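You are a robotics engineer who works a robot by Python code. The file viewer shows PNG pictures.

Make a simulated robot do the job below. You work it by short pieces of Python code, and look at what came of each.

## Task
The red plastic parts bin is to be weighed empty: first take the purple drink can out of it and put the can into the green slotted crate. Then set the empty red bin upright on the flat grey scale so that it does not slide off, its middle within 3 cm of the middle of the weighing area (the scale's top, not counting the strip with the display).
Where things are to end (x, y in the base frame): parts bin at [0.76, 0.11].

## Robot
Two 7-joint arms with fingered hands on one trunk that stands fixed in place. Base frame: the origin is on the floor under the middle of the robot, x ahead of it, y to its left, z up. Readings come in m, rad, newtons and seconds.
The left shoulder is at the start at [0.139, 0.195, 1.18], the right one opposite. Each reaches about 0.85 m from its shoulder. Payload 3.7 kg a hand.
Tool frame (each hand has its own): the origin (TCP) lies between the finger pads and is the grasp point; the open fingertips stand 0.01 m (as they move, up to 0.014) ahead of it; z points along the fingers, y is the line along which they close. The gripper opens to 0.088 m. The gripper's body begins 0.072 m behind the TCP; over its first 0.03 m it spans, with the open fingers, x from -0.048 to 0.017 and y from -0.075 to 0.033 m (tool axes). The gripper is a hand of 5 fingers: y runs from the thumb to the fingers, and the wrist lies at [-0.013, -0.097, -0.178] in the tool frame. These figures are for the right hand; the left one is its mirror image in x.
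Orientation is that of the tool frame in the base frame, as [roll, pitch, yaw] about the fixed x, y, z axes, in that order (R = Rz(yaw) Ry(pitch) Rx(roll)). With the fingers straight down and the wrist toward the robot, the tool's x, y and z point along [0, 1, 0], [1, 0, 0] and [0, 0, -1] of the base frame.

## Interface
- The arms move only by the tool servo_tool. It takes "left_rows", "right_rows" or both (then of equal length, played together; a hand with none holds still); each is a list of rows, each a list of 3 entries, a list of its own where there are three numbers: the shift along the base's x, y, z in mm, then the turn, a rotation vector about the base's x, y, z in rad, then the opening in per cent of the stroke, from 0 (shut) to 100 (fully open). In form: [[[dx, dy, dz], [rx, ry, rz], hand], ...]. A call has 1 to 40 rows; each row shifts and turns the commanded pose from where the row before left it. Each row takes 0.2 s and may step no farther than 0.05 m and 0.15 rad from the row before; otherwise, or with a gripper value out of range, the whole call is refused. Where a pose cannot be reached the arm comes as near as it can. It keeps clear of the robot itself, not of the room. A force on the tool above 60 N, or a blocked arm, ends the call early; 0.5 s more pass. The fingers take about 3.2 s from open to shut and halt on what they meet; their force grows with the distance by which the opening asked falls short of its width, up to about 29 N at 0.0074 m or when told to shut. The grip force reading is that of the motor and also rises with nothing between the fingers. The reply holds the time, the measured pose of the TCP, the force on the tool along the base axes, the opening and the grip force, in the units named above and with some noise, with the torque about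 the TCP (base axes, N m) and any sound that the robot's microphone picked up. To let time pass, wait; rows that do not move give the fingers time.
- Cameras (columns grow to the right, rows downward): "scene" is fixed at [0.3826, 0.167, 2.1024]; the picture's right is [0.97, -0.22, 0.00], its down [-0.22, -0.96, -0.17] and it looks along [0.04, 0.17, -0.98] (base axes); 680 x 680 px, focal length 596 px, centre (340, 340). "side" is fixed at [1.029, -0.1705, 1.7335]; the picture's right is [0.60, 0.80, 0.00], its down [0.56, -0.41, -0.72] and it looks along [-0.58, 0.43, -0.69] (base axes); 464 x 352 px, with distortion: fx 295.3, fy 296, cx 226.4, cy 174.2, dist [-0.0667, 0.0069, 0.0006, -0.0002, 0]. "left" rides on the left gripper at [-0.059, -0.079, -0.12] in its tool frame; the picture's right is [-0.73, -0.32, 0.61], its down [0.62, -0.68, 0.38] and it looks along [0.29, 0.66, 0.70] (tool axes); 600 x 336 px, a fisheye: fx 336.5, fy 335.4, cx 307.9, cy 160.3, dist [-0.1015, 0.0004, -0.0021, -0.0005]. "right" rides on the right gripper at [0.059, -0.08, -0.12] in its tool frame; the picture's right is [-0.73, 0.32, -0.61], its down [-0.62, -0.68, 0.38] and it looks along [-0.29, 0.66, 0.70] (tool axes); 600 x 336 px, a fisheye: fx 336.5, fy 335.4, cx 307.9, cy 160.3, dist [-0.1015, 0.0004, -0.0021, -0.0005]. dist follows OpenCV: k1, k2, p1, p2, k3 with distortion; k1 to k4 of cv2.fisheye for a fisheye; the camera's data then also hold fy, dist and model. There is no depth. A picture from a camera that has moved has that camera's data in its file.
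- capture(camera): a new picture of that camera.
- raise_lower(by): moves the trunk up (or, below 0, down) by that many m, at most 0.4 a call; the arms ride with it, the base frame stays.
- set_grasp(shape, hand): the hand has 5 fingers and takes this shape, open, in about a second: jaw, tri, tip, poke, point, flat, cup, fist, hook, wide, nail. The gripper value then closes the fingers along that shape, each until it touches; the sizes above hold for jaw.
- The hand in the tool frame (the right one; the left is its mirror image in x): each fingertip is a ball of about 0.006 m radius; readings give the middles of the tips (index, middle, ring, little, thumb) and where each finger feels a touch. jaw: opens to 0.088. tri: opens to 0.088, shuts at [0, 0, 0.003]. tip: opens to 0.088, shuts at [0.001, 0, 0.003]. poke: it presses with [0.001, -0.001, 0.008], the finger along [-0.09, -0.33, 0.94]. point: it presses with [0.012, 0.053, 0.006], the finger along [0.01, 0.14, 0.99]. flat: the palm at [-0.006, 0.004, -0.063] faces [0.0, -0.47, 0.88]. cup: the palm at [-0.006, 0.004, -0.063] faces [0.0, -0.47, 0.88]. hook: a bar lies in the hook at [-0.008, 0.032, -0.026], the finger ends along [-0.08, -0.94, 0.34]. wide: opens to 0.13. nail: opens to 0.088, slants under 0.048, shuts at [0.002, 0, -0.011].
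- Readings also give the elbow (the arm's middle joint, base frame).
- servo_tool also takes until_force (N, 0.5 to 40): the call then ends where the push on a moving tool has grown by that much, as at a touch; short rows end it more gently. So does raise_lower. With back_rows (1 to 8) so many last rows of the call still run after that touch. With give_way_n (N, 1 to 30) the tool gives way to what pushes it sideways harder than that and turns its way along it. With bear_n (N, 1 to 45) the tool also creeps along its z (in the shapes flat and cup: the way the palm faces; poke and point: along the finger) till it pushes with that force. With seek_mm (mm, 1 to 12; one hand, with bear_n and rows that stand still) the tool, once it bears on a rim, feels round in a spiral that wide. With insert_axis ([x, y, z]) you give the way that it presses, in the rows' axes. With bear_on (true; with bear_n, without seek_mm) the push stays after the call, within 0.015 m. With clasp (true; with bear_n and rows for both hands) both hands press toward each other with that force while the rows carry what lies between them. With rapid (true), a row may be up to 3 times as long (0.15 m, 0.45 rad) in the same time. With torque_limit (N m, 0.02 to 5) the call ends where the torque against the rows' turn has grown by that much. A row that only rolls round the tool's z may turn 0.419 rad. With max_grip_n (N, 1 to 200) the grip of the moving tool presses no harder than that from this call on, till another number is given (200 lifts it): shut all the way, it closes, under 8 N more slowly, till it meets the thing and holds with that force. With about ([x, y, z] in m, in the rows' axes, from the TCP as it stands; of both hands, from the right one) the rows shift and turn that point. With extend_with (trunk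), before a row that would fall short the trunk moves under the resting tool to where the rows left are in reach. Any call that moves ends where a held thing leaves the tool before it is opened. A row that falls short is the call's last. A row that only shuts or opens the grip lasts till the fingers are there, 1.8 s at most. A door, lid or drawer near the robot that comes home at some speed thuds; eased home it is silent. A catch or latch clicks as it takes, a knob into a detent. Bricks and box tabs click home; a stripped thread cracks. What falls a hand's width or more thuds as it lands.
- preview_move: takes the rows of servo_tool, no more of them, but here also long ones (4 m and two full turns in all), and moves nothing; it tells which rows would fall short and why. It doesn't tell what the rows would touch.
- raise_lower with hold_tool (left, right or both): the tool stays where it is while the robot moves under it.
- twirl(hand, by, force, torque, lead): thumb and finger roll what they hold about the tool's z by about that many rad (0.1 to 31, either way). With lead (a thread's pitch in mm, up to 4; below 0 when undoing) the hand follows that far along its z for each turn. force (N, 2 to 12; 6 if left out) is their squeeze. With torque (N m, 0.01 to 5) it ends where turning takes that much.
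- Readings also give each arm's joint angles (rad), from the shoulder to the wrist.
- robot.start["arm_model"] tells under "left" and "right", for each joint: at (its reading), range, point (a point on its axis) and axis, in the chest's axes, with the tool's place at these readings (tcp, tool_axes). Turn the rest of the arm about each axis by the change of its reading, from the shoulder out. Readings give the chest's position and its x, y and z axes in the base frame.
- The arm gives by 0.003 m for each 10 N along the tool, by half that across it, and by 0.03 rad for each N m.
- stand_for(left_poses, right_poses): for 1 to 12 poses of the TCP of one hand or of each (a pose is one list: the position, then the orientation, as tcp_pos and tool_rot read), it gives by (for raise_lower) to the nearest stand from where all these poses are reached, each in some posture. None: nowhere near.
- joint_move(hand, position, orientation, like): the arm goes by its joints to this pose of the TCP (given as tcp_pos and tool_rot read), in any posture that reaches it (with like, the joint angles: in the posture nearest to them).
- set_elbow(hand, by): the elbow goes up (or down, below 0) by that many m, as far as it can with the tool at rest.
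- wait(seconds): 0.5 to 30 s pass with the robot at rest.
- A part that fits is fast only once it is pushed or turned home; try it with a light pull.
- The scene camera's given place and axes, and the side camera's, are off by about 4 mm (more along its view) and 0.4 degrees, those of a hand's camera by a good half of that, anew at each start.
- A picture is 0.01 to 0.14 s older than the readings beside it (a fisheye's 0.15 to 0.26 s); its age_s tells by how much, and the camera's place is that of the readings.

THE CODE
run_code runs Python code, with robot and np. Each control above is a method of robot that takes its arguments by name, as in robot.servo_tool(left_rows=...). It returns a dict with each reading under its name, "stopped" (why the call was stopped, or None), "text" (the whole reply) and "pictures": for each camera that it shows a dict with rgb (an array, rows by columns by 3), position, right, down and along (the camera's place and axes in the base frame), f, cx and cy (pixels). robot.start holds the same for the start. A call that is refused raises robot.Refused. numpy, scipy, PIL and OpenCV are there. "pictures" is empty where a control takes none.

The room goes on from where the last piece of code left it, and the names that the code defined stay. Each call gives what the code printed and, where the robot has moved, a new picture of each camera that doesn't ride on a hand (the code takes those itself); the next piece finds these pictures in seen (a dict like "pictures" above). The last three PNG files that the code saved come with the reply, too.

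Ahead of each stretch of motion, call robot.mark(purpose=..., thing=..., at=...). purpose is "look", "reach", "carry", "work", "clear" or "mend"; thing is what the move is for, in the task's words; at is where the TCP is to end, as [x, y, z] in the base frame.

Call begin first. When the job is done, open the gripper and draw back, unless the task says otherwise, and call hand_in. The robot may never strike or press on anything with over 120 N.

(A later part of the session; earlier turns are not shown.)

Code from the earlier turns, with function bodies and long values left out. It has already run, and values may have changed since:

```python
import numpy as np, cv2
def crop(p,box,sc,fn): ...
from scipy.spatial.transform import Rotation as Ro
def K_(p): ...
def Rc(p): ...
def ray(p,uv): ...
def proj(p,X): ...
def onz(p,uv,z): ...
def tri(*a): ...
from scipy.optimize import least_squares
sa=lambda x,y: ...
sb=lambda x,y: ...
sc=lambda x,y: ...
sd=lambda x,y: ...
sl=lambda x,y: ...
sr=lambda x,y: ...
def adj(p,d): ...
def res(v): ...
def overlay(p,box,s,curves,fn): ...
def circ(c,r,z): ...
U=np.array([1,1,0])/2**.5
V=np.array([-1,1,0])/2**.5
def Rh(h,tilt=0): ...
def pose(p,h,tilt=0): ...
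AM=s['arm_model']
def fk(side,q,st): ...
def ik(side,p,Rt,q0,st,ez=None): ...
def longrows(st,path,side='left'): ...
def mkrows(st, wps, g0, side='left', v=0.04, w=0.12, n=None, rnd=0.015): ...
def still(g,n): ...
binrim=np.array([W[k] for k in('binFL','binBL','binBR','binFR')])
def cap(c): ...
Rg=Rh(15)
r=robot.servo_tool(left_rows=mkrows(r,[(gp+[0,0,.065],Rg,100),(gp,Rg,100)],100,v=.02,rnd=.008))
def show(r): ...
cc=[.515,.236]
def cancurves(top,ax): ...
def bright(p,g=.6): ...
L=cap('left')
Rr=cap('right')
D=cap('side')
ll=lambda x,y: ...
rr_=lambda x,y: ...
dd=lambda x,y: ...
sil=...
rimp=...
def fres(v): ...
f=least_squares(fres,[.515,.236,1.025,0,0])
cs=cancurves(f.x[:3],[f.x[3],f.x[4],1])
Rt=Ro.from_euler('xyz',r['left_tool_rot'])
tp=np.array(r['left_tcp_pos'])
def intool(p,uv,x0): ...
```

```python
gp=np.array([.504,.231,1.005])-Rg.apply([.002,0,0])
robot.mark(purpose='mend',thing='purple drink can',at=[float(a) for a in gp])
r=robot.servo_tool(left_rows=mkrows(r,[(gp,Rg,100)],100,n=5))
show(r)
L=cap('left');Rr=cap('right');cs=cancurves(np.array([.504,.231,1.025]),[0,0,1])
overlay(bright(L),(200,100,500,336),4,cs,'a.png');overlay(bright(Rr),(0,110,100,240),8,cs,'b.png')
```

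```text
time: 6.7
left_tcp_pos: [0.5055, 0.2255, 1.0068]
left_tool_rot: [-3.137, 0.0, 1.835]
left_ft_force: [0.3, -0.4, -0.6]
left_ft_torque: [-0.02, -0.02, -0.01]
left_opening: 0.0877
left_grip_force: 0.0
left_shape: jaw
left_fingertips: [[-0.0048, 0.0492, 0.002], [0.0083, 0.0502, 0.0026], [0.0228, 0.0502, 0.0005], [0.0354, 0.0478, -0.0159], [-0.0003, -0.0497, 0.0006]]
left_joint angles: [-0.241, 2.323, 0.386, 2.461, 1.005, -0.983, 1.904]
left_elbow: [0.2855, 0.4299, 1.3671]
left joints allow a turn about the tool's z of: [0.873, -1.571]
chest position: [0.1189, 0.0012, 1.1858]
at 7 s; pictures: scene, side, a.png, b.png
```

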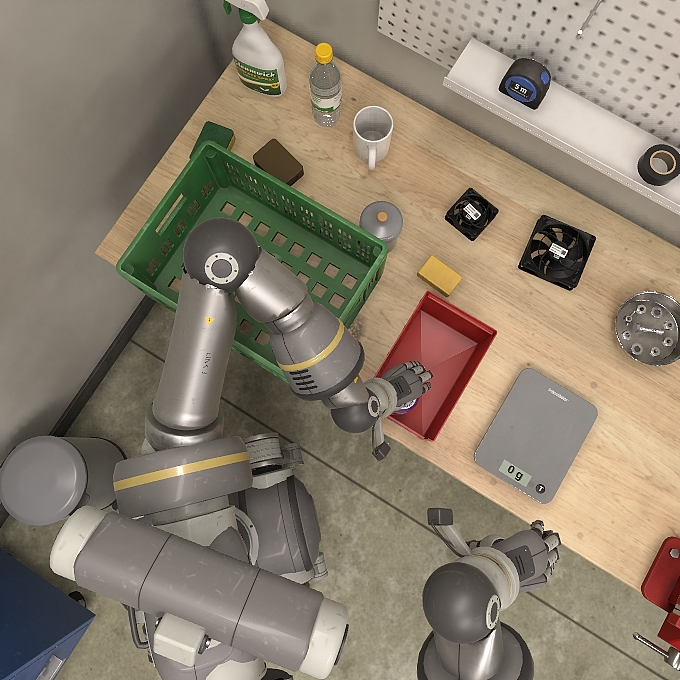

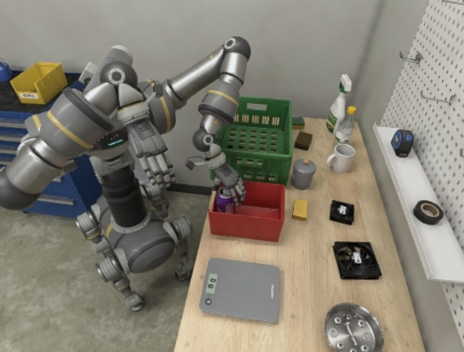

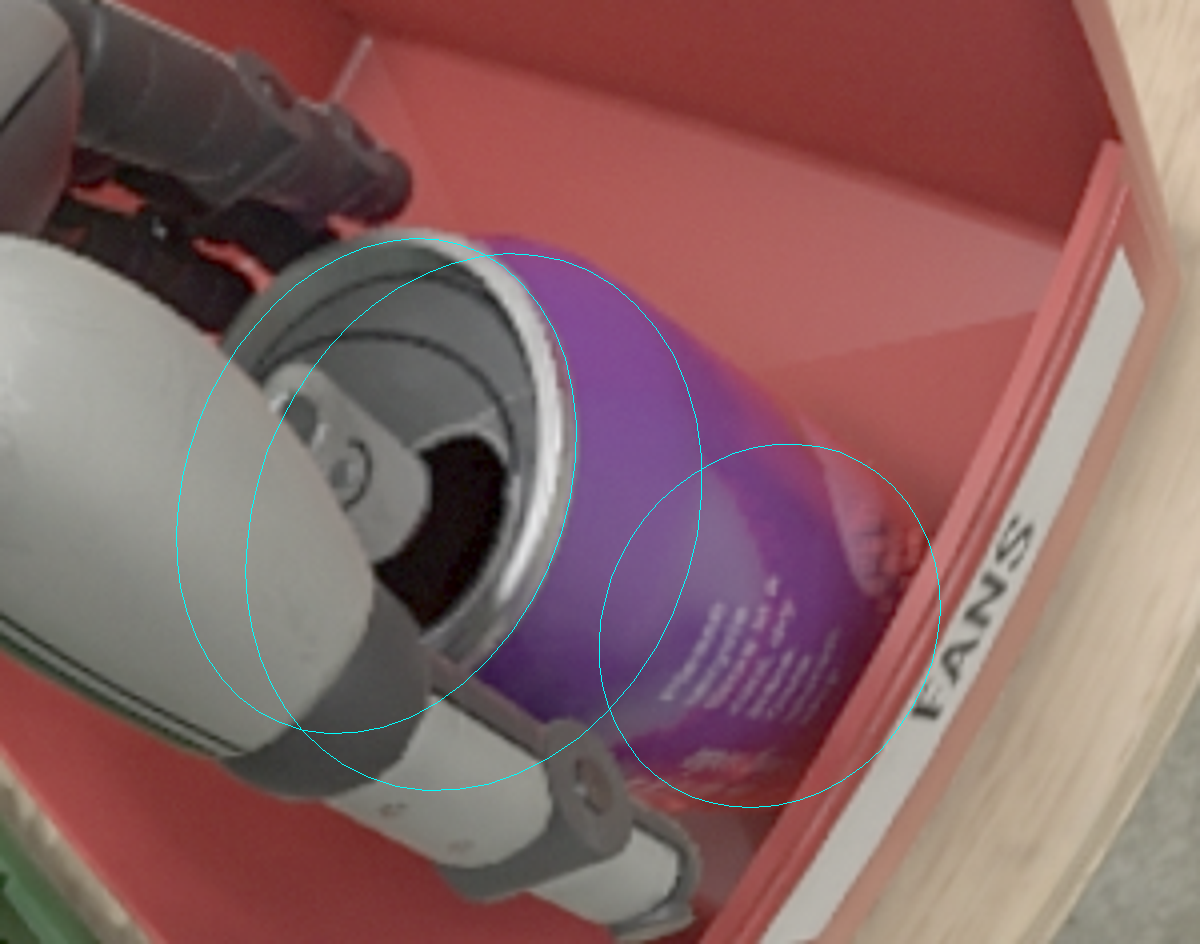

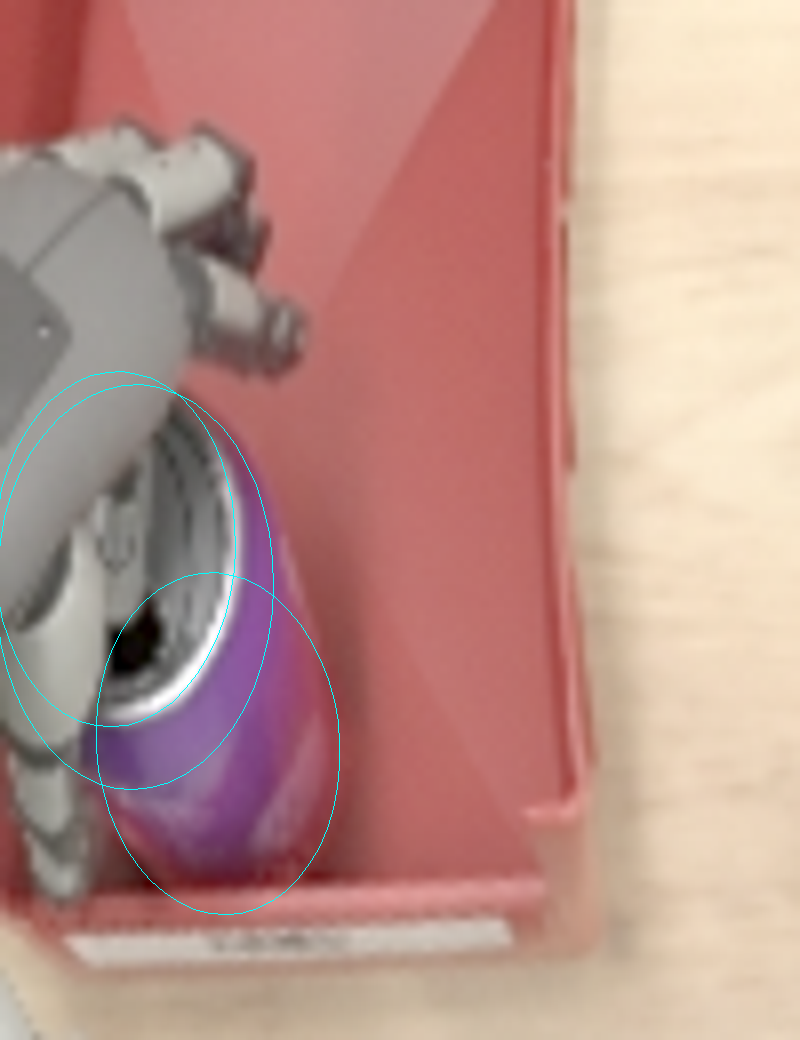

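```python
robot.mark(purpose='reach',thing='purple drink can',at=[.506,.228,1.004])
r=robot.servo_tool(left_rows=[[[.3,1,-1.2],[0,0,0],94],[[.3,1,-1.2],[0,0,0],88]]+still(0,3),max_grip_n=10)
show(r)
L=cap('left');Rr=cap('right');cs=cancurves(np.array([.506,.231,1.025]),[0,0,1])
overlay(bright(L),(200,100,500,336),4,cs,'a.png');overlay(bright(Rr),(0,110,100,240),8,cs,'b.png')
```

```text
time: 9.0
left_tcp_pos: [0.5051, 0.2292, 1.0048]
left_tool_rot: [-3.137, 0.0, 1.835]
left_ft_force: [-0.4, -0.2, -0.1]
left_mean force: [0.26, 0.02, 0.05]
left_ft_torque: [0.0, -0.02, 0.03]
left_opening: 0.0582
left_grip_force: 10.4
left_shape: jaw
left_fingertips: [[-0.0051, 0.0348, 0.0033], [0.0094, 0.0352, 0.0031], [0.023, 0.0283, 0.0005], [0.0348, 0.0303, -0.0101], [-0.0006, -0.0365, 0.0032]]
left_touch: [[-0.0048, 0.0307, 0.0037], [0.0084, 0.0304, 0.0022], -, -, [0.0003, -0.0319, 0.0022]]
left_joint angles: [-0.244, 2.316, 0.379, 2.459, 0.995, -0.981, 1.902]
left_elbow: [0.2841, 0.4335, 1.3663]
left joints allow a turn about the tool's z of: [0.873, -1.571]
chest position: [0.1189, 0.0011, 1.1858]
at 9 s; pictures: scene, side, a.png, b.png
```

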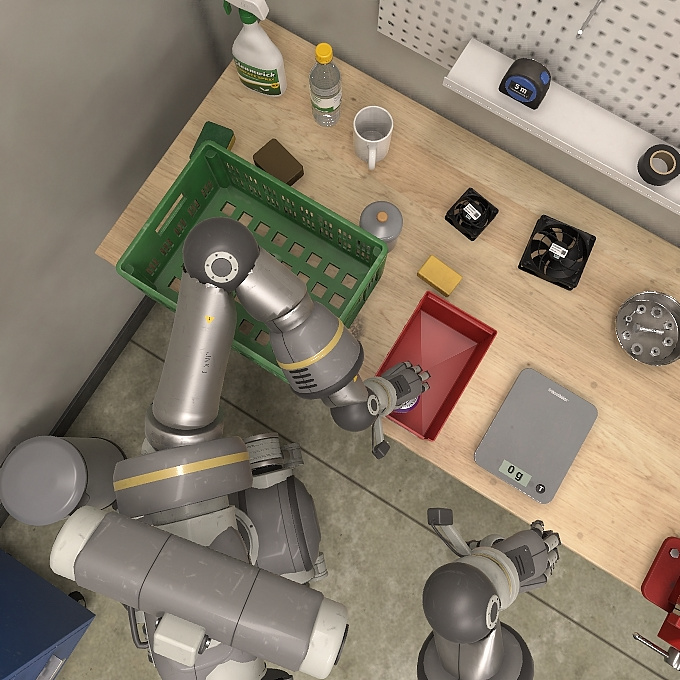

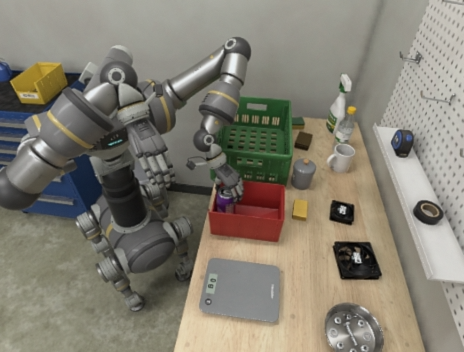

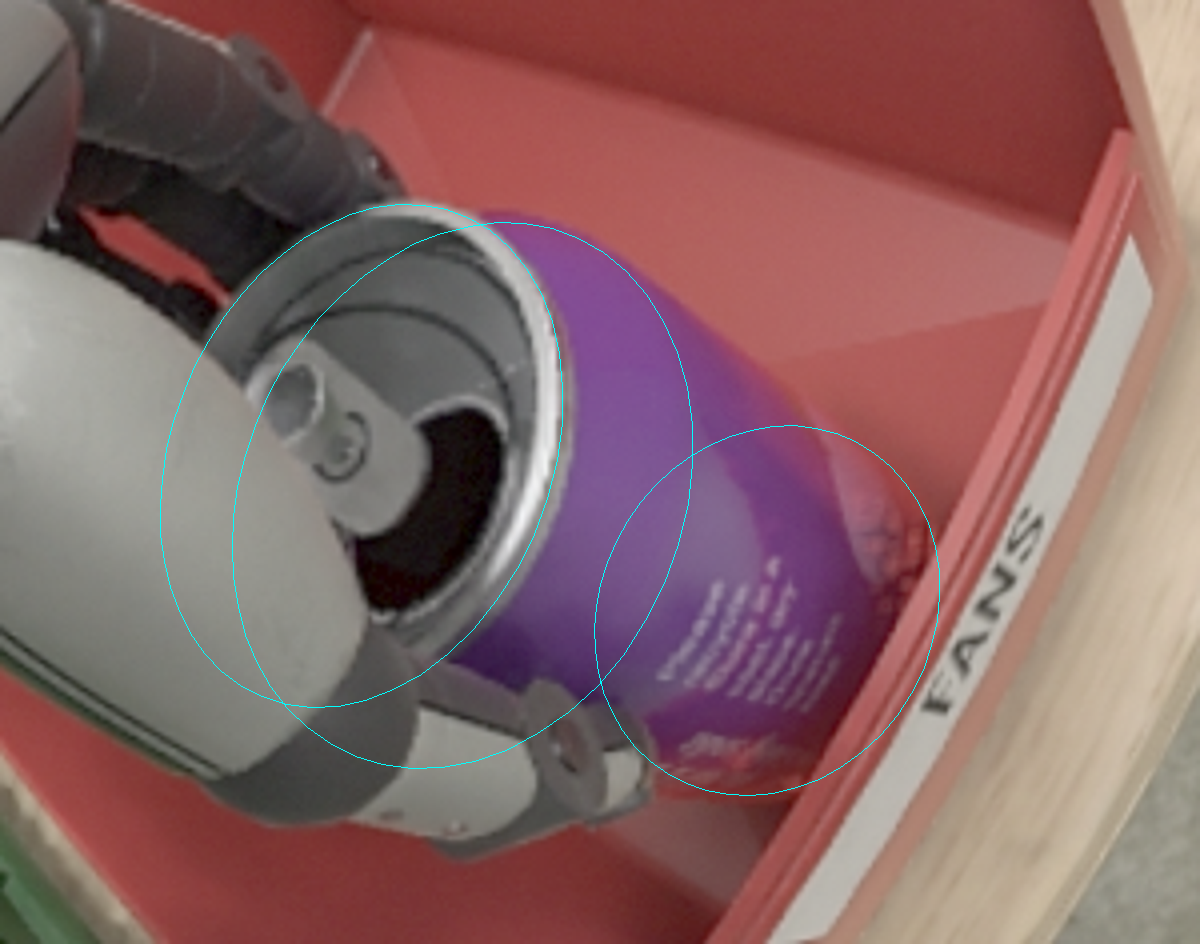

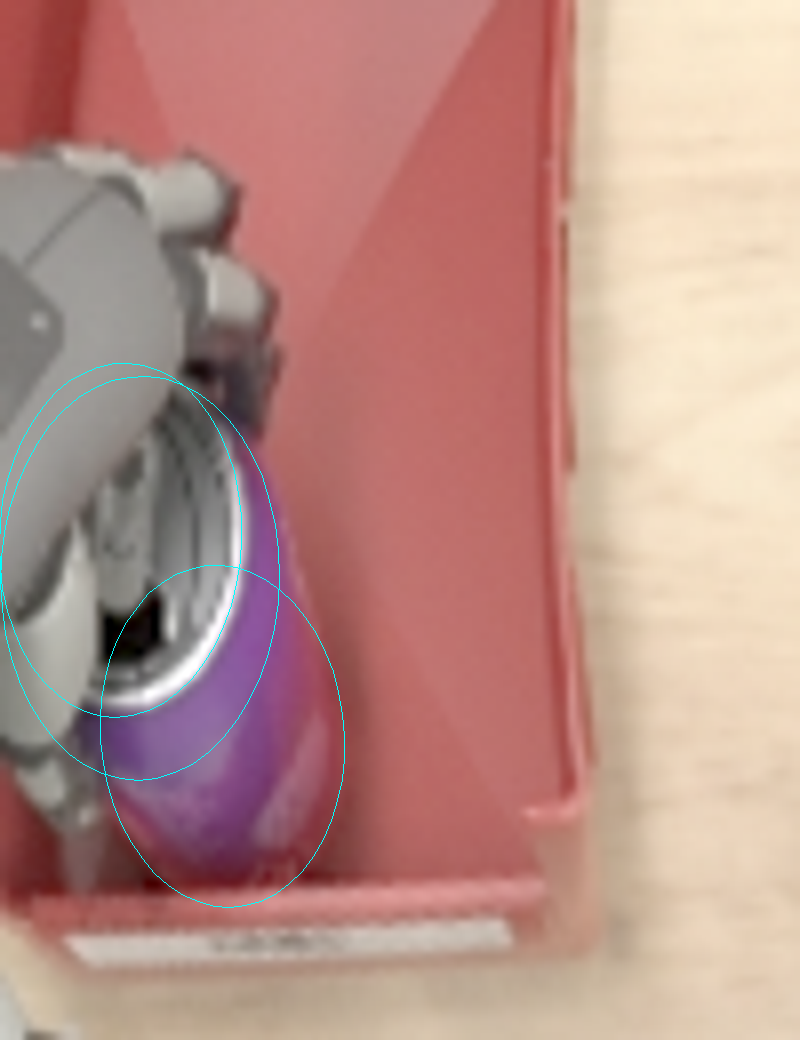

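```python
dst=np.array([.372,.478,1.005]);Rd=Rh(20)
robot.mark(purpose='carry',thing='purple drink can',at=[float(a) for a in dst])
rows=mkrows(r,[([.516,.238,1.05],Rg,0),([.51,.255,1.185],Rg,0),([.475,.315,1.212],Rh(16),0),([.385,.46,1.212],Rd,0),([.372,.478,1.16],Rd,0),(dst+[0,0,.022],Rd,0)],0,v=.032)
print(len(rows),robot.preview_move(left_rows=rows)['text'])
r=robot.servo_tool(left_rows=rows)
show(r)
L=cap('left');tp=np.array(r['left_tcp_pos'])
cs=cancurves(tp+Rd.apply([.002,.001,-.0202]),[0,0,1])
overlay(bright(L,.8),(0,0,600,336),2,cs,'a.png')
```

```text
22 every row is in reach
left fingertips at the last pose, as now bent (base frame): [[0.407, 0.486, 1.024], [0.402, 0.499, 1.024], [0.392, 0.51, 1.027], [0.39, 0.522, 1.037], [0.339, 0.466, 1.023]]
time: 13.9
left_tcp_pos: [0.3721, 0.4791, 1.0281]
left_tool_rot: [3.135, -0.003, 1.914]
left_ft_force: [-0.3, -0.5, 0.3]
left_ft_torque: [-0.01, 0.02, 0.02]
left_opening: 0.0576
left_grip_force: 10.1
left_shape: jaw
left_fingertips: [[-0.0051, 0.0348, 0.0033], [0.0094, 0.0352, 0.0031], [0.023, 0.0283, 0.0005], [0.0348, 0.0303, -0.0101], [-0.0006, -0.0365, 0.0032]]
left_touch: [[-0.0047, 0.0312, 0.0037], [0.0085, 0.0306, 0.0039], [0.0201, 0.0253, -0.0004], -, [-0.0002, -0.0325, 0.0031]]
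left_joint angles: [1.52, 2.229, -1.297, 2.372, 1.316, -0.866, 0.679]
left_elbow: [-0.0283, 0.4778, 1.2497]
left joints allow a turn about the tool's z of: [2.618, -2.094]
chest position: [0.1188, 0.0011, 1.1858]
at 14 s; pictures: scene, side, a.png
```

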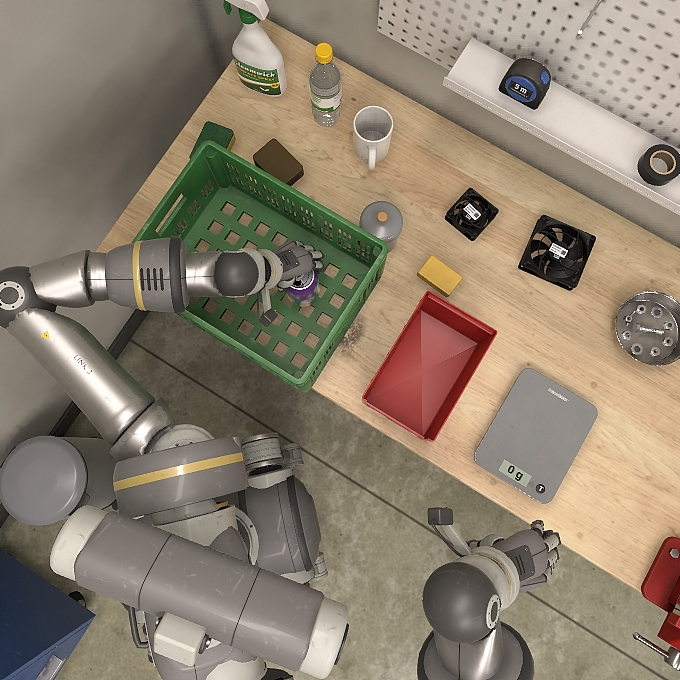

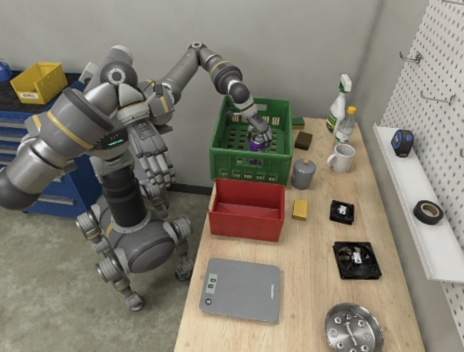

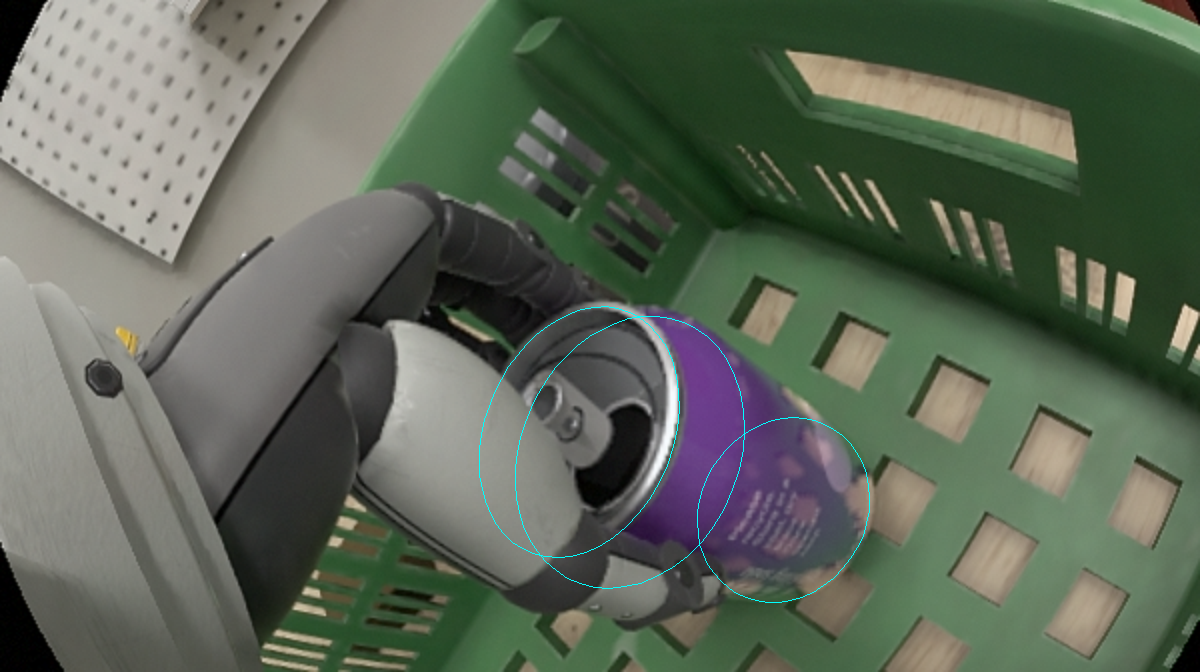

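```python
r=robot.servo_tool(left_rows=[[[0,0,-5],[0,0,0],0]]*3+[[[0,0,-2],[0,0,0],0]]*9,until_force=2.5)
show(r)
L=cap('left');tp=np.array(r['left_tcp_pos'])
cs=cancurves(tp+Rd.apply([.002,.001,-.0202]),[0,0,1])
overlay(bright(L,.8),(0,0,600,336),2,cs,'a.png')
```

```text
time: 15.5
left_tcp_pos: [0.3725, 0.4779, 1.0123]
left_tool_rot: [3.135, -0.003, 1.914]
left_ft_force: [0.0, -0.3, 0.8]
left_ft_torque: [0.01, -0.01, -0.01]
left_opening: 0.0575
left_grip_force: 10.3
left_shape: jaw
left_fingertips: [[-0.0051, 0.034, 0.0027], [0.0094, 0.0352, 0.0031], [0.023, 0.0283, 0.0005], [0.0348, 0.0303, -0.0101], [0.0004, -0.036, 0.0014]]
left_touch: [[-0.0049, 0.0309, 0.0033], [0.0084, 0.0306, 0.0033], [0.0203, 0.0246, -0.0001], -, [-0.0001, -0.0321, 0.002]]
left_joint angles: [1.511, 2.22, -1.349, 2.375, 1.251, -0.827, 0.714]
left_elbow: [-0.0247, 0.4783, 1.25]
left joints allow a turn about the tool's z of: [2.793, -1.571]
chest position: [0.1188, 0.001, 1.1858]
stopped in row 5 (left hand): the force on the tool changed by as much as was asked; the commanded pose now lies on the row's line, as far along as the tool got
at 15 s; pictures: scene, side, a.png
```

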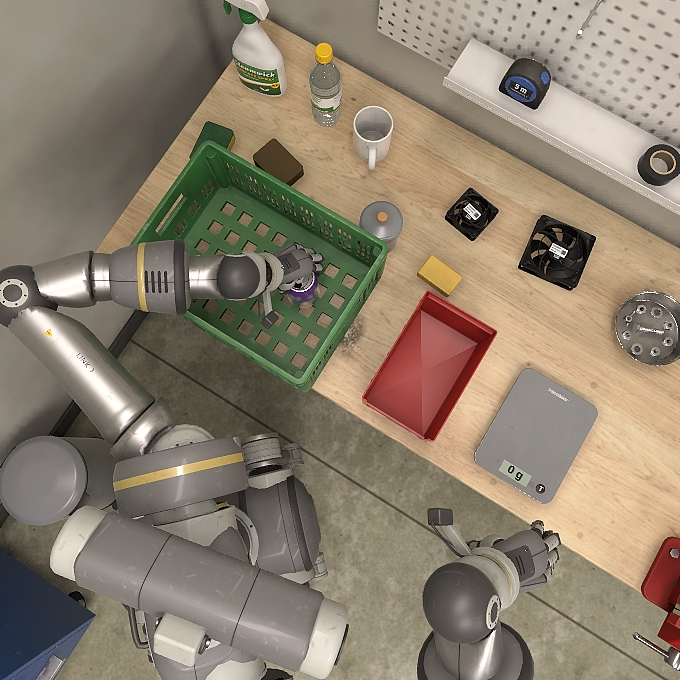

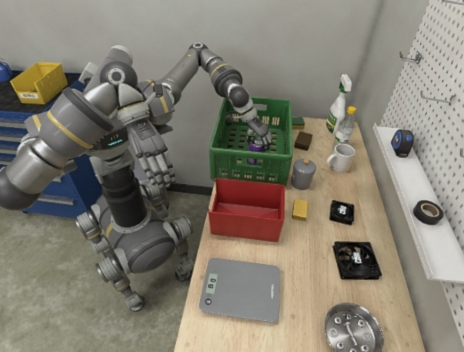

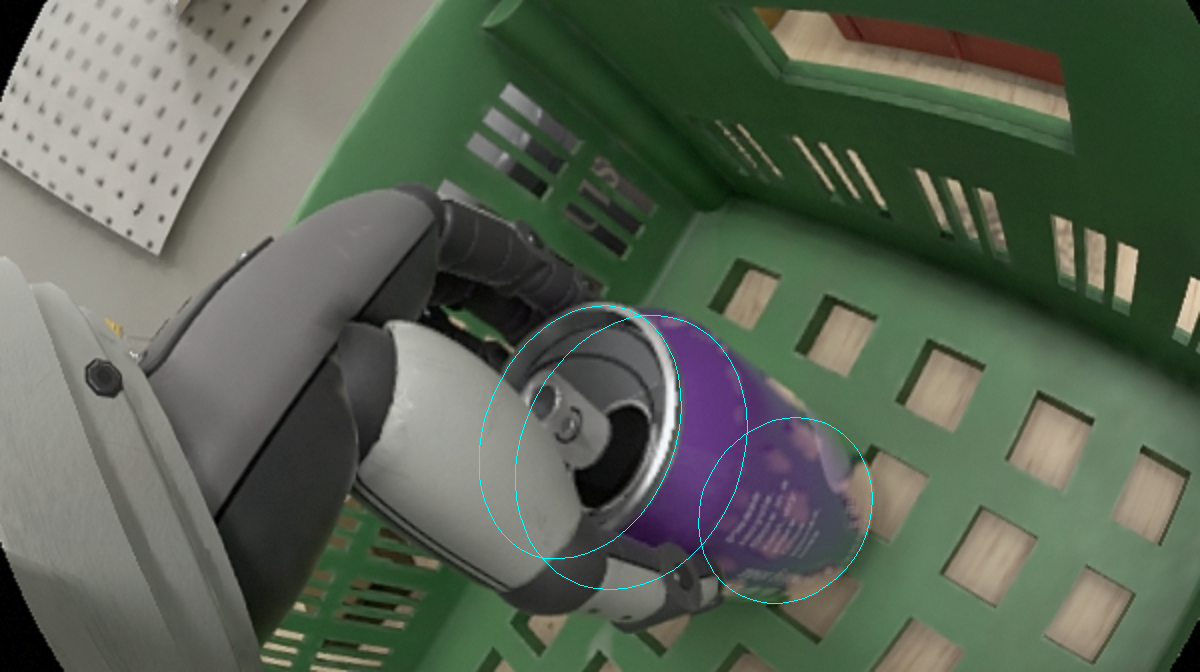

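```python
rg=np.array(AM['left']['range']);rng=np.random.default_rng(0)
GT=np.array([.763,.113,0])
for h,t in[(45,0),(45,15)]:
    p=GT-U*.072+[0,0,1.02]
    sols=[]
    for i in range(25):
        q,e,pts=ik('left',p,Rh(h,t),rng.uniform(rg[:,0],rg[:,1]),r)
        if e<.05: sols.append((round(pts[3,2],3),q.round(2),pts[3].round(3),pts[5].round(3),round(np.minimum(q-rg[:,0],rg[:,1]-q).min(),2)))
    print(h,t,'tool z',Rh(h,t).apply([0,0,1]))
    for x in sorted(sols,key=lambda a:a[0]):print(x[1:])
for t in(0,-15):
    path=[([.372,.478,1.11],20),([.515,.321,1.11],Rh(-45,t)),([.515,.321,.99],Rh(-45,t)),([.515,.321,1.06],Rh(-45,t)),([.60,.19,1.06],Rh(0,t)),([.712,.061,1.06],Rh(45,t)),([.712,.061,1.01],Rh(45,t))]
    pv=robot.preview_move(left_rows=longrows(r,path));print(t,pv)
```

```text
45 0 tool z [ 0.  0. -1.]
(array([ 1.21, -0.37, -0.14,  1.37, -0.74, -1.9 ,  0.74]), array([0.399, 0.073, 1.012]), array([0.635, 0.002, 1.198]), np.float64(0.03))
(array([ 1.2 , -0.4 , -0.09,  1.37,  2.35,  1.87, -2.43]), array([0.395, 0.063, 1.013]), array([0.635, 0.002, 1.198]), np.float64(0.0))
(array([ 1.57,  0.19, -1.04,  1.37, -2.68,  2.01, -1.63]), array([0.459, 0.235, 1.096]), array([0.635, 0.003, 1.198]), np.float64(0.0))
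(array([ 1.72,  0.26, -1.28,  1.37, -2.43,  1.91, -1.47]), array([0.464, 0.253, 1.138]), array([0.635, 0.002, 1.198]), np.float64(0.09))
(array([ 1.8 ,  0.27, -1.4 ,  1.37,  0.82, -1.86,  1.73]), array([0.466, 0.258, 1.16 ]), array([0.635, 0.002, 1.198]), np.float64(0.15))
(array([ 2.1 ,  0.26, -1.87,  1.37, -1.92,  1.59, -1.24]), array([0.46 , 0.253, 1.246]), array([0.635, 0.003, 1.198]), np.float64(0.42))
(array([ 2.11,  0.25, -1.88,  1.37, -1.91,  1.57, -1.24]), array([0.46 , 0.252, 1.249]), array([0.635, 0.003, 1.198]), np.float64(0.43))
(array([ 2.33,  0.14, -2.24,  1.37,  1.53, -1.32,  1.95]), array([0.445, 0.219, 1.309]), array([0.635, 0.002, 1.198]), np.float64(0.32))
(array([ 2.41,  0.07, -2.39,  1.37, -1.48,  1.21, -1.19]), array([0.436, 0.198, 1.331]), array([0.635, 0.003, 1.198]), np.float64(0.18))
(array([ 2.49, -0.04, -2.57,  1.37,  1.84, -1.06,  1.92]), array([0.423, 0.167, 1.351]), array([0.635, 0.002, 1.198]), np.float64(0.0))
45 15 tool z [-0.183  -0.183  -0.9659]
(array([ 1.32, -0.36,  0.01,  1.24, -0.59, -2.01,  0.74]), array([0.419, 0.08 , 1.042]), array([0.67 , 0.037, 1.217]), np.float64(0.0))
(array([ 1.56,  0.17, -0.88,  1.24,  0.59, -2.01,  1.43]), array([0.46 , 0.228, 1.096]), array([0.67 , 0.037, 1.217]), np.float64(0.0))
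(array([ 1.56,  0.17, -0.88,  1.24,  0.59, -2.01,  1.43]), array([0.46 , 0.228, 1.096]), array([0.67 , 0.037, 1.217]), np.float64(0.0))
(array([ 1.6 ,  0.2 , -0.96,  1.24, -2.46,  1.97, -1.67]), array([0.461, 0.237, 1.107]), array([0.669, 0.037, 1.217]), np.float64(0.03))
(array([ 1.72,  0.26, -1.18,  1.24,  0.91, -1.87,  1.58]), array([0.464, 0.255, 1.141]), array([0.67 , 0.037, 1.217]), np.float64(0.14))
(array([ 1.9 ,  0.3 , -1.49,  1.24,  1.18, -1.71,  1.68]), array([0.464, 0.266, 1.19 ]), array([0.67 , 0.037, 1.217]), np.float64(0.3))
(array([ 2.06,  0.29, -1.77,  1.24,  1.4 , -1.55,  1.72]), array([0.461, 0.264, 1.234]), array([0.67 , 0.037, 1.217]), np.float64(0.46))
(array([ 2.07,  0.29, -1.79,  1.24,  1.42, -1.54,  1.73]), array([0.46 , 0.263, 1.237]), array([0.67 , 0.037, 1.217]), np.float64(0.47))
(array([ 2.13,  0.27, -1.9 ,  1.24, -1.63,  1.47, -1.41]), array([0.457, 0.259, 1.255]), array([0.669, 0.037, 1.217]), np.float64(0.54))
(array([ 2.18,  0.26, -1.98,  1.24, -1.57,  1.42, -1.41]), array([0.455, 0.254, 1.266]), array([0.669, 0.037, 1.217]), np.float64(0.58))
(array([ 2.2 ,  0.25, -2.01,  1.24,  1.6 , -1.4 ,  1.74]), array([0.454, 0.252, 1.272]), array([0.67 , 0.037, 1.217]), np.float64(0.55))
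(array([ 2.33,  0.16, -2.28,  1.24,  1.84, -1.23,  1.71]), array([0.444, 0.227, 1.309]), array([0.67 , 0.037, 1.217]), np.float64(0.29))
0 {'stopped': None, 'text': 'every row is in reach\nleft fingertips at the last pose, as now bent (base frame): [[0.74, 0.082, 1.006], [0.73, 0.093, 1.006], [0.716, 0.098, 1.009], [0.709, 0.108, 1.019], [0.687, 0.036, 1.007]]', 'every row is in reach': '', 'left fingertips at the last pose, as now bent (base frame)': [[0.74, 0.082, 1.006], [0.73, 0.093, 1.006], [0.716, 0.098, 1.009], [0.709, 0.108, 1.019], [0.687, 0.036, 1.007]], 'pictures': {}}
-15 {'stopped': None, 'text': 'every row is in reach\nleft fingertips at the last pose, as now bent (base frame): [[0.739, 0.082, 1.015], [0.73, 0.093, 1.015], [0.715, 0.098, 1.016], [0.707, 0.106, 1.026], [0.688, 0.037, 0.998]]', 'every row is in reach': '', 'left fingertips at the last pose, as now bent (base frame)': [[0.739, 0.082, 1.015], [0.73, 0.093, 1.015], [0.715, 0.098, 1.016], [0.707, 0.106, 1.026], [0.688, 0.037, 0.998]], 'pictures': {}}
at 15 s; pictures: scene, side
```

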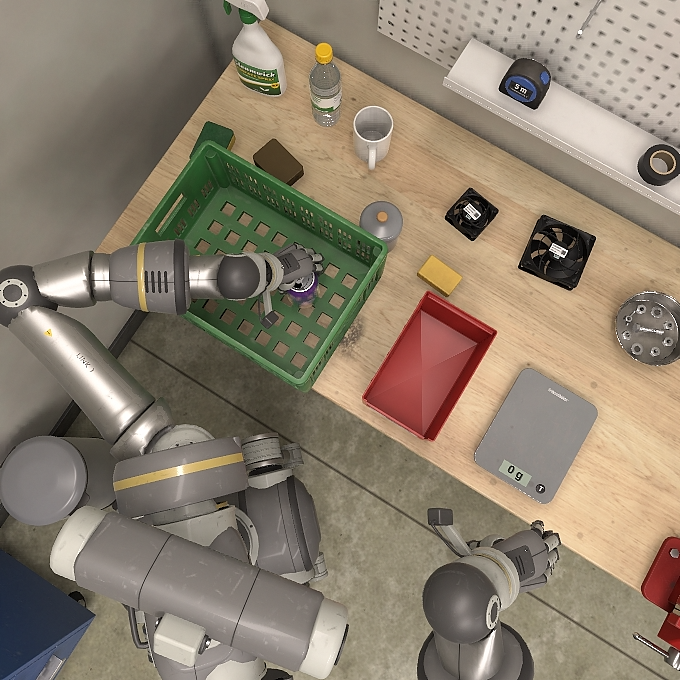

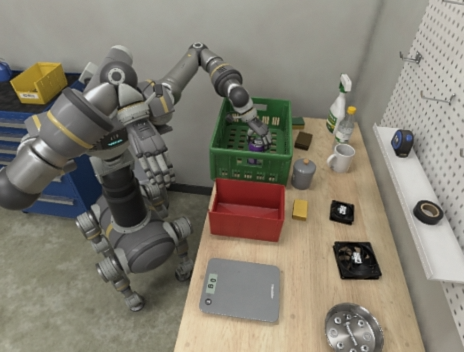

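```python
for p,h in[([.515,.321,1.09],-45),([.515,.321,.99],-45),([.57,.25,1.06],-25),([.63,.17,1.06],5)]:
    print(p,h)
    for q0 in([0,1.9,0,2,2,-.7,0],[1.5,1.5,-1.5,2,1.7,-.7,0],[2.3,1,-2.2,2,1.7,-.7,0]):
        for ez in(1.15,1.2,1.25,1.3):
            q,e,pts=ik('left',np.array(p),Rh(h),np.array(q0,float),r,ez)
            if e<.05 and abs(pts[3,2]-ez)<.03:print('  ',q.round(2),pts[3].round(3))
```

```text
[0.515, 0.321, 1.09] -45
   [-0.19  1.65  0.72  2.04  1.91 -1.12 -0.28] [0.18  0.526 1.211]
   [ 0.23  1.77  0.22  2.04  2.02 -0.99 -0.34] [0.173 0.521 1.25 ]
   [ 0.3   1.94  0.03  2.04  2.18 -0.83 -0.45] [0.168 0.507 1.299]
   [ 1.05  1.44 -0.4   2.04  1.79 -1.3  -0.22] [0.196 0.524 1.158]
   [ 2.    1.51 -1.43  2.04  1.86 -1.19 -0.25] [0.185 0.527 1.19 ]
   [ 2.55  1.51 -1.99  2.04  1.88 -1.15 -0.27] [0.183 0.526 1.2  ]
[0.515, 0.321, 0.99] -45
   [-0.05  1.65  0.26  2.08  1.8  -0.84 -0.34] [0.177 0.527 1.202]
   [ 0.09  1.81  0.02  2.08  1.94 -0.68 -0.41] [0.184 0.519 1.25 ]
   [ 0.08  1.97 -0.08  2.08  2.15 -0.52 -0.56] [0.196 0.503 1.298]
   [ 1.36  1.54 -1.09  2.08  1.74 -0.93 -0.32] [0.175 0.528 1.175]
   [ 1.83  1.55 -1.56  2.08  1.74 -0.92 -0.32] [0.175 0.528 1.178]
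   [ 2.65  1.54 -2.4   2.08  1.76 -0.89 -0.33] [0.176 0.528 1.186]
[0.57, 0.25, 1.06] -25
   [-0.96  1.86  1.41  2.1   1.45 -1.05  0.45] [0.257 0.506 1.212]
   [-0.55  1.92  0.92  2.1   1.51 -0.9   0.47] [0.252 0.501 1.256]
   [-0.28  2.03  0.57  2.1   1.59 -0.73  0.47] [0.248 0.487 1.302]
   [ 1.55  1.24 -1.    2.1   1.36 -1.25  0.41] [0.268 0.502 1.153]
   [ 2.02  1.28 -1.55  2.1   1.43 -1.1   0.44] [0.26  0.507 1.198]
   [ 2.5   1.24 -2.11  2.1   1.49 -0.94  0.46] [0.253 0.503 1.244]
   [ 2.83  1.13 -2.52  2.1   1.58 -0.76  0.47] [0.249 0.49  1.295]
   [ 1.6   1.25 -1.06  2.1   1.37 -1.23  0.41] [0.267 0.503 1.158]
   [ 2.09  1.28 -1.63  2.1   1.44 -1.07  0.44] [0.258 0.507 1.205]
   [ 2.55  1.24 -2.16  2.1   1.5  -0.92  0.46] [0.252 0.502 1.25 ]
   [ 2.85  1.12 -2.55  2.1   1.59 -0.74  0.47] [0.249 0.488 1.298]
[0.63, 0.17, 1.06] 5
   [-1.15  2.26  1.61  1.99  1.09 -1.42  1.22] [0.37  0.435 1.208]
   [-0.91  2.27  1.31  1.99  1.17 -1.27  1.29] [0.363 0.431 1.255]
   [-0.69  2.34  1.02  1.99  1.24 -1.11  1.36] [0.355 0.418 1.303]
   [ 1.71  0.85 -1.18  1.99  0.98 -1.59  1.12] [0.378 0.427 1.151]
   [ 1.95  0.88 -1.48  1.99  1.07 -1.45  1.2 ] [0.371 0.434 1.2  ]
   [ 2.2   0.87 -1.79  1.99  1.15 -1.29  1.28] [0.364 0.432 1.248]
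   [ 2.43  0.82 -2.08  1.99  1.23 -1.13  1.35] [0.356 0.42  1.297]
   [ 1.72  0.85 -1.2   1.99  0.98 -1.58  1.12] [0.377 0.428 1.154]
   [ 1.96  0.89 -1.5   1.99  1.08 -1.44  1.21] [0.371 0.435 1.203]
   [ 2.21  0.87 -1.81  1.99  1.16 -1.28  1.29] [0.363 0.432 1.251]
   [ 2.44  0.81 -2.1   1.99  1.24 -1.12  1.35] [0.355 0.419 1.3  ]
at 15 s; pictures: none, as the robot has not moved
```

```python
Rb=Rh(-45);bp=U*.596+V*(-.1395)+[0,0,.994]
tp=np.array(r['left_tcp_pos'])
rows=mkrows(r,[(tp+[0,0,.05],Rd,100),(tp+[.005,-.005,.105],Rh(16),100),(bp+[-.012,.012,.125],Rh(-42),55),(bp+[0,0,.065],Rb,45)],100,v=.035,rnd=.01)
fake={'left_tcp_pos':bp+[0,0,.065],'left_tool_rot':Rb.as_euler('xyz')}
rest=[(bp,-45),(bp+[0,0,.07],-45),([.60,.19,1.064],0),([.712,.061,1.064],45),([.712,.061,1.01],45)]
print(len(rows),robot.preview_move(left_rows=rows+longrows(fake,rest))['text'])
robot.mark(purpose='clear',thing='purple drink can',at=[float(a) for a in tp])
r=robot.servo_tool(left_rows=still(100,1))
print(r['left_opening'],r['stopped'],r['time'])
if r['left_opening']>.08:
    robot.mark(purpose='reach',thing='red plastic parts bin',at=[float(a) for a in bp])
    r=robot.servo_tool(left_rows=rows)
show(r)
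L=cap('left');overlay(L,(0,0,600,336),2,[binrim,[bp]],'a.png')
```

```text
16 every row is in reach
left fingertips at the last pose, as now bent (base frame): [[0.739, 0.082, 1.006], [0.73, 0.093, 1.006], [0.716, 0.098, 1.009], [0.709, 0.108, 1.019], [0.686, 0.036, 1.007]]
0.0849 None 17.3
time: 20.8
left_tcp_pos: [0.5184, 0.3241, 1.0573]
left_tool_rot: [-3.134, 0.008, 0.79]
left_ft_force: [-0.1, 0.5, -0.2]
left_ft_torque: [0.01, 0.03, 0.02]
left_opening: 0.0386
left_grip_force: 0.1
left_shape: jaw
left_fingertips: [[-0.0044, 0.0251, 0.0031], [0.009, 0.0262, 0.003], [0.0229, 0.026, 0.0007], [0.0357, 0.0276, -0.0097], [-0.0004, -0.0251, 0.0023]]
left_joint angles: [1.375, 1.515, -0.873, 2.046, 1.81, -1.143, -0.274]
left_elbow: [0.1849, 0.5268, 1.1761]
left joints allow a turn about the tool's z of: [2.793, -2.967]
chest position: [0.1194, -0.0002, 1.1854]
at 21 s; pictures: scene, side, a.png
```

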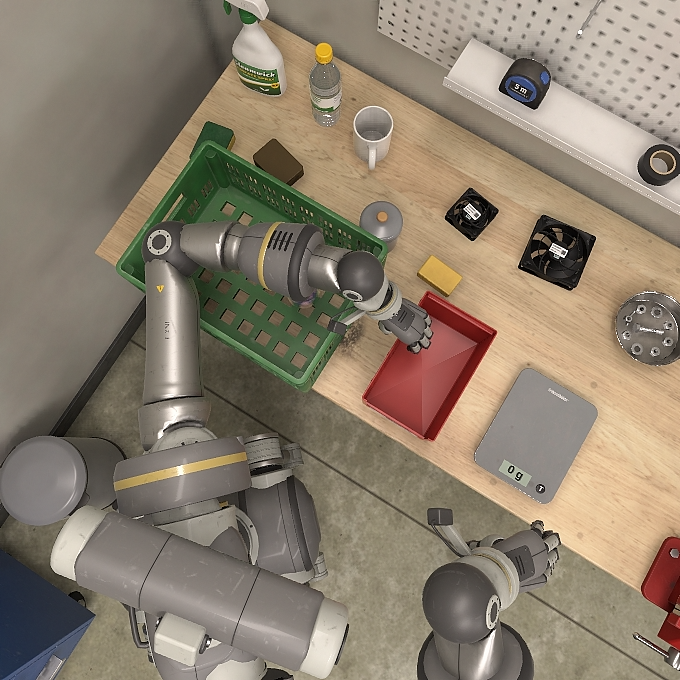

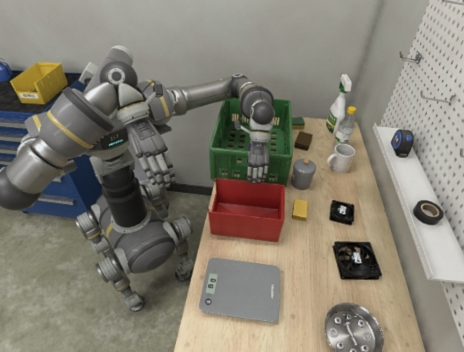

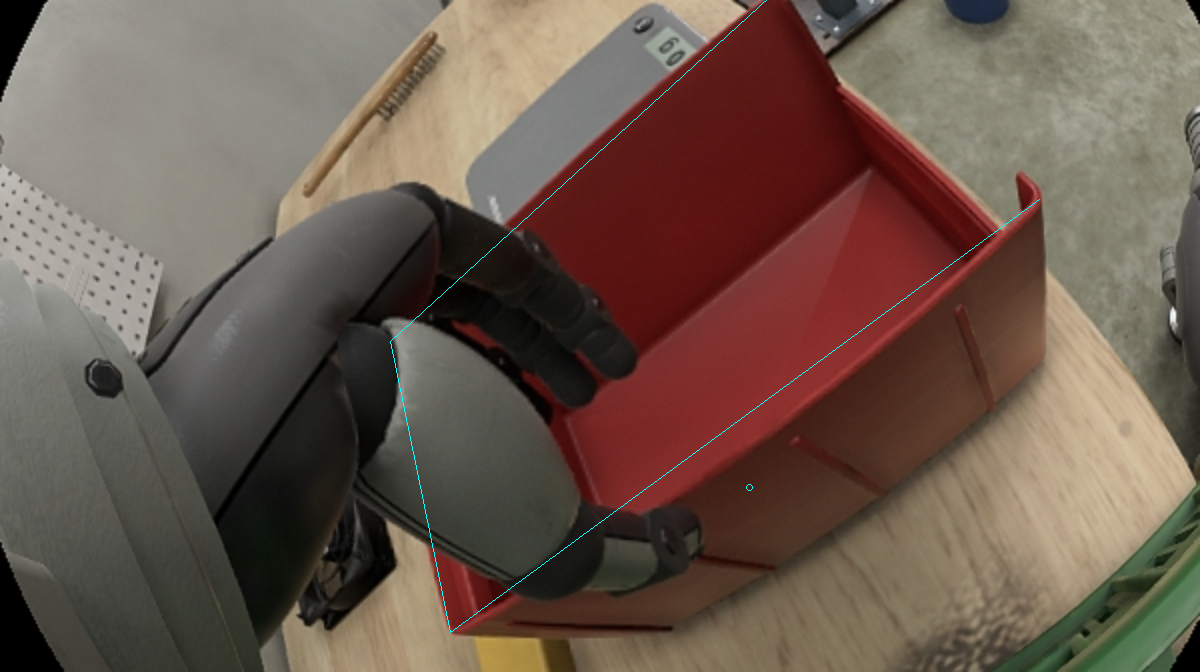

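```python
rows=mkrows(r,[(bp,Rb,30)],45,n=7)
r=robot.servo_tool(left_rows=rows,until_force=6)
show(r)
def seg(a,b):return np.linspace(a,b,20)
rimc=[seg(binrim[i],binrim[i+1]) for i in range(3)]
L=cap('left');overlay(L,(0,0,600,336),2,rimc+[[bp]],'a.png')
crop(cap('side'),(170,60,320,250),6,'b.png')
```

```text
time: 23.9
left_tcp_pos: [0.5193, 0.3226, 0.9942]
left_tool_rot: [3.138, -0.003, 0.789]
left_ft_force: [0.2, 0.0, 0.3]
left_ft_torque: [-0.01, -0.01, -0.02]
left_opening: 0.0269
left_grip_force: 0.1
left_shape: jaw
left_fingertips: [[-0.0055, 0.0185, 0.0029], [0.0087, 0.0201, 0.0031], [0.0232, 0.019, -0.0008], [0.0352, 0.0225, -0.0096], [0.0004, -0.0195, 0.0017]]
left_joint angles: [1.25, 1.539, -0.955, 2.065, 1.742, -0.944, -0.326]
left_elbow: [0.1765, 0.5275, 1.1733]
left joints allow a turn about the tool's z of: [2.967, -2.793]
chest position: [0.1194, -0.0002, 1.1854]
at 24 s; pictures: scene, side, a.png, b.png
```

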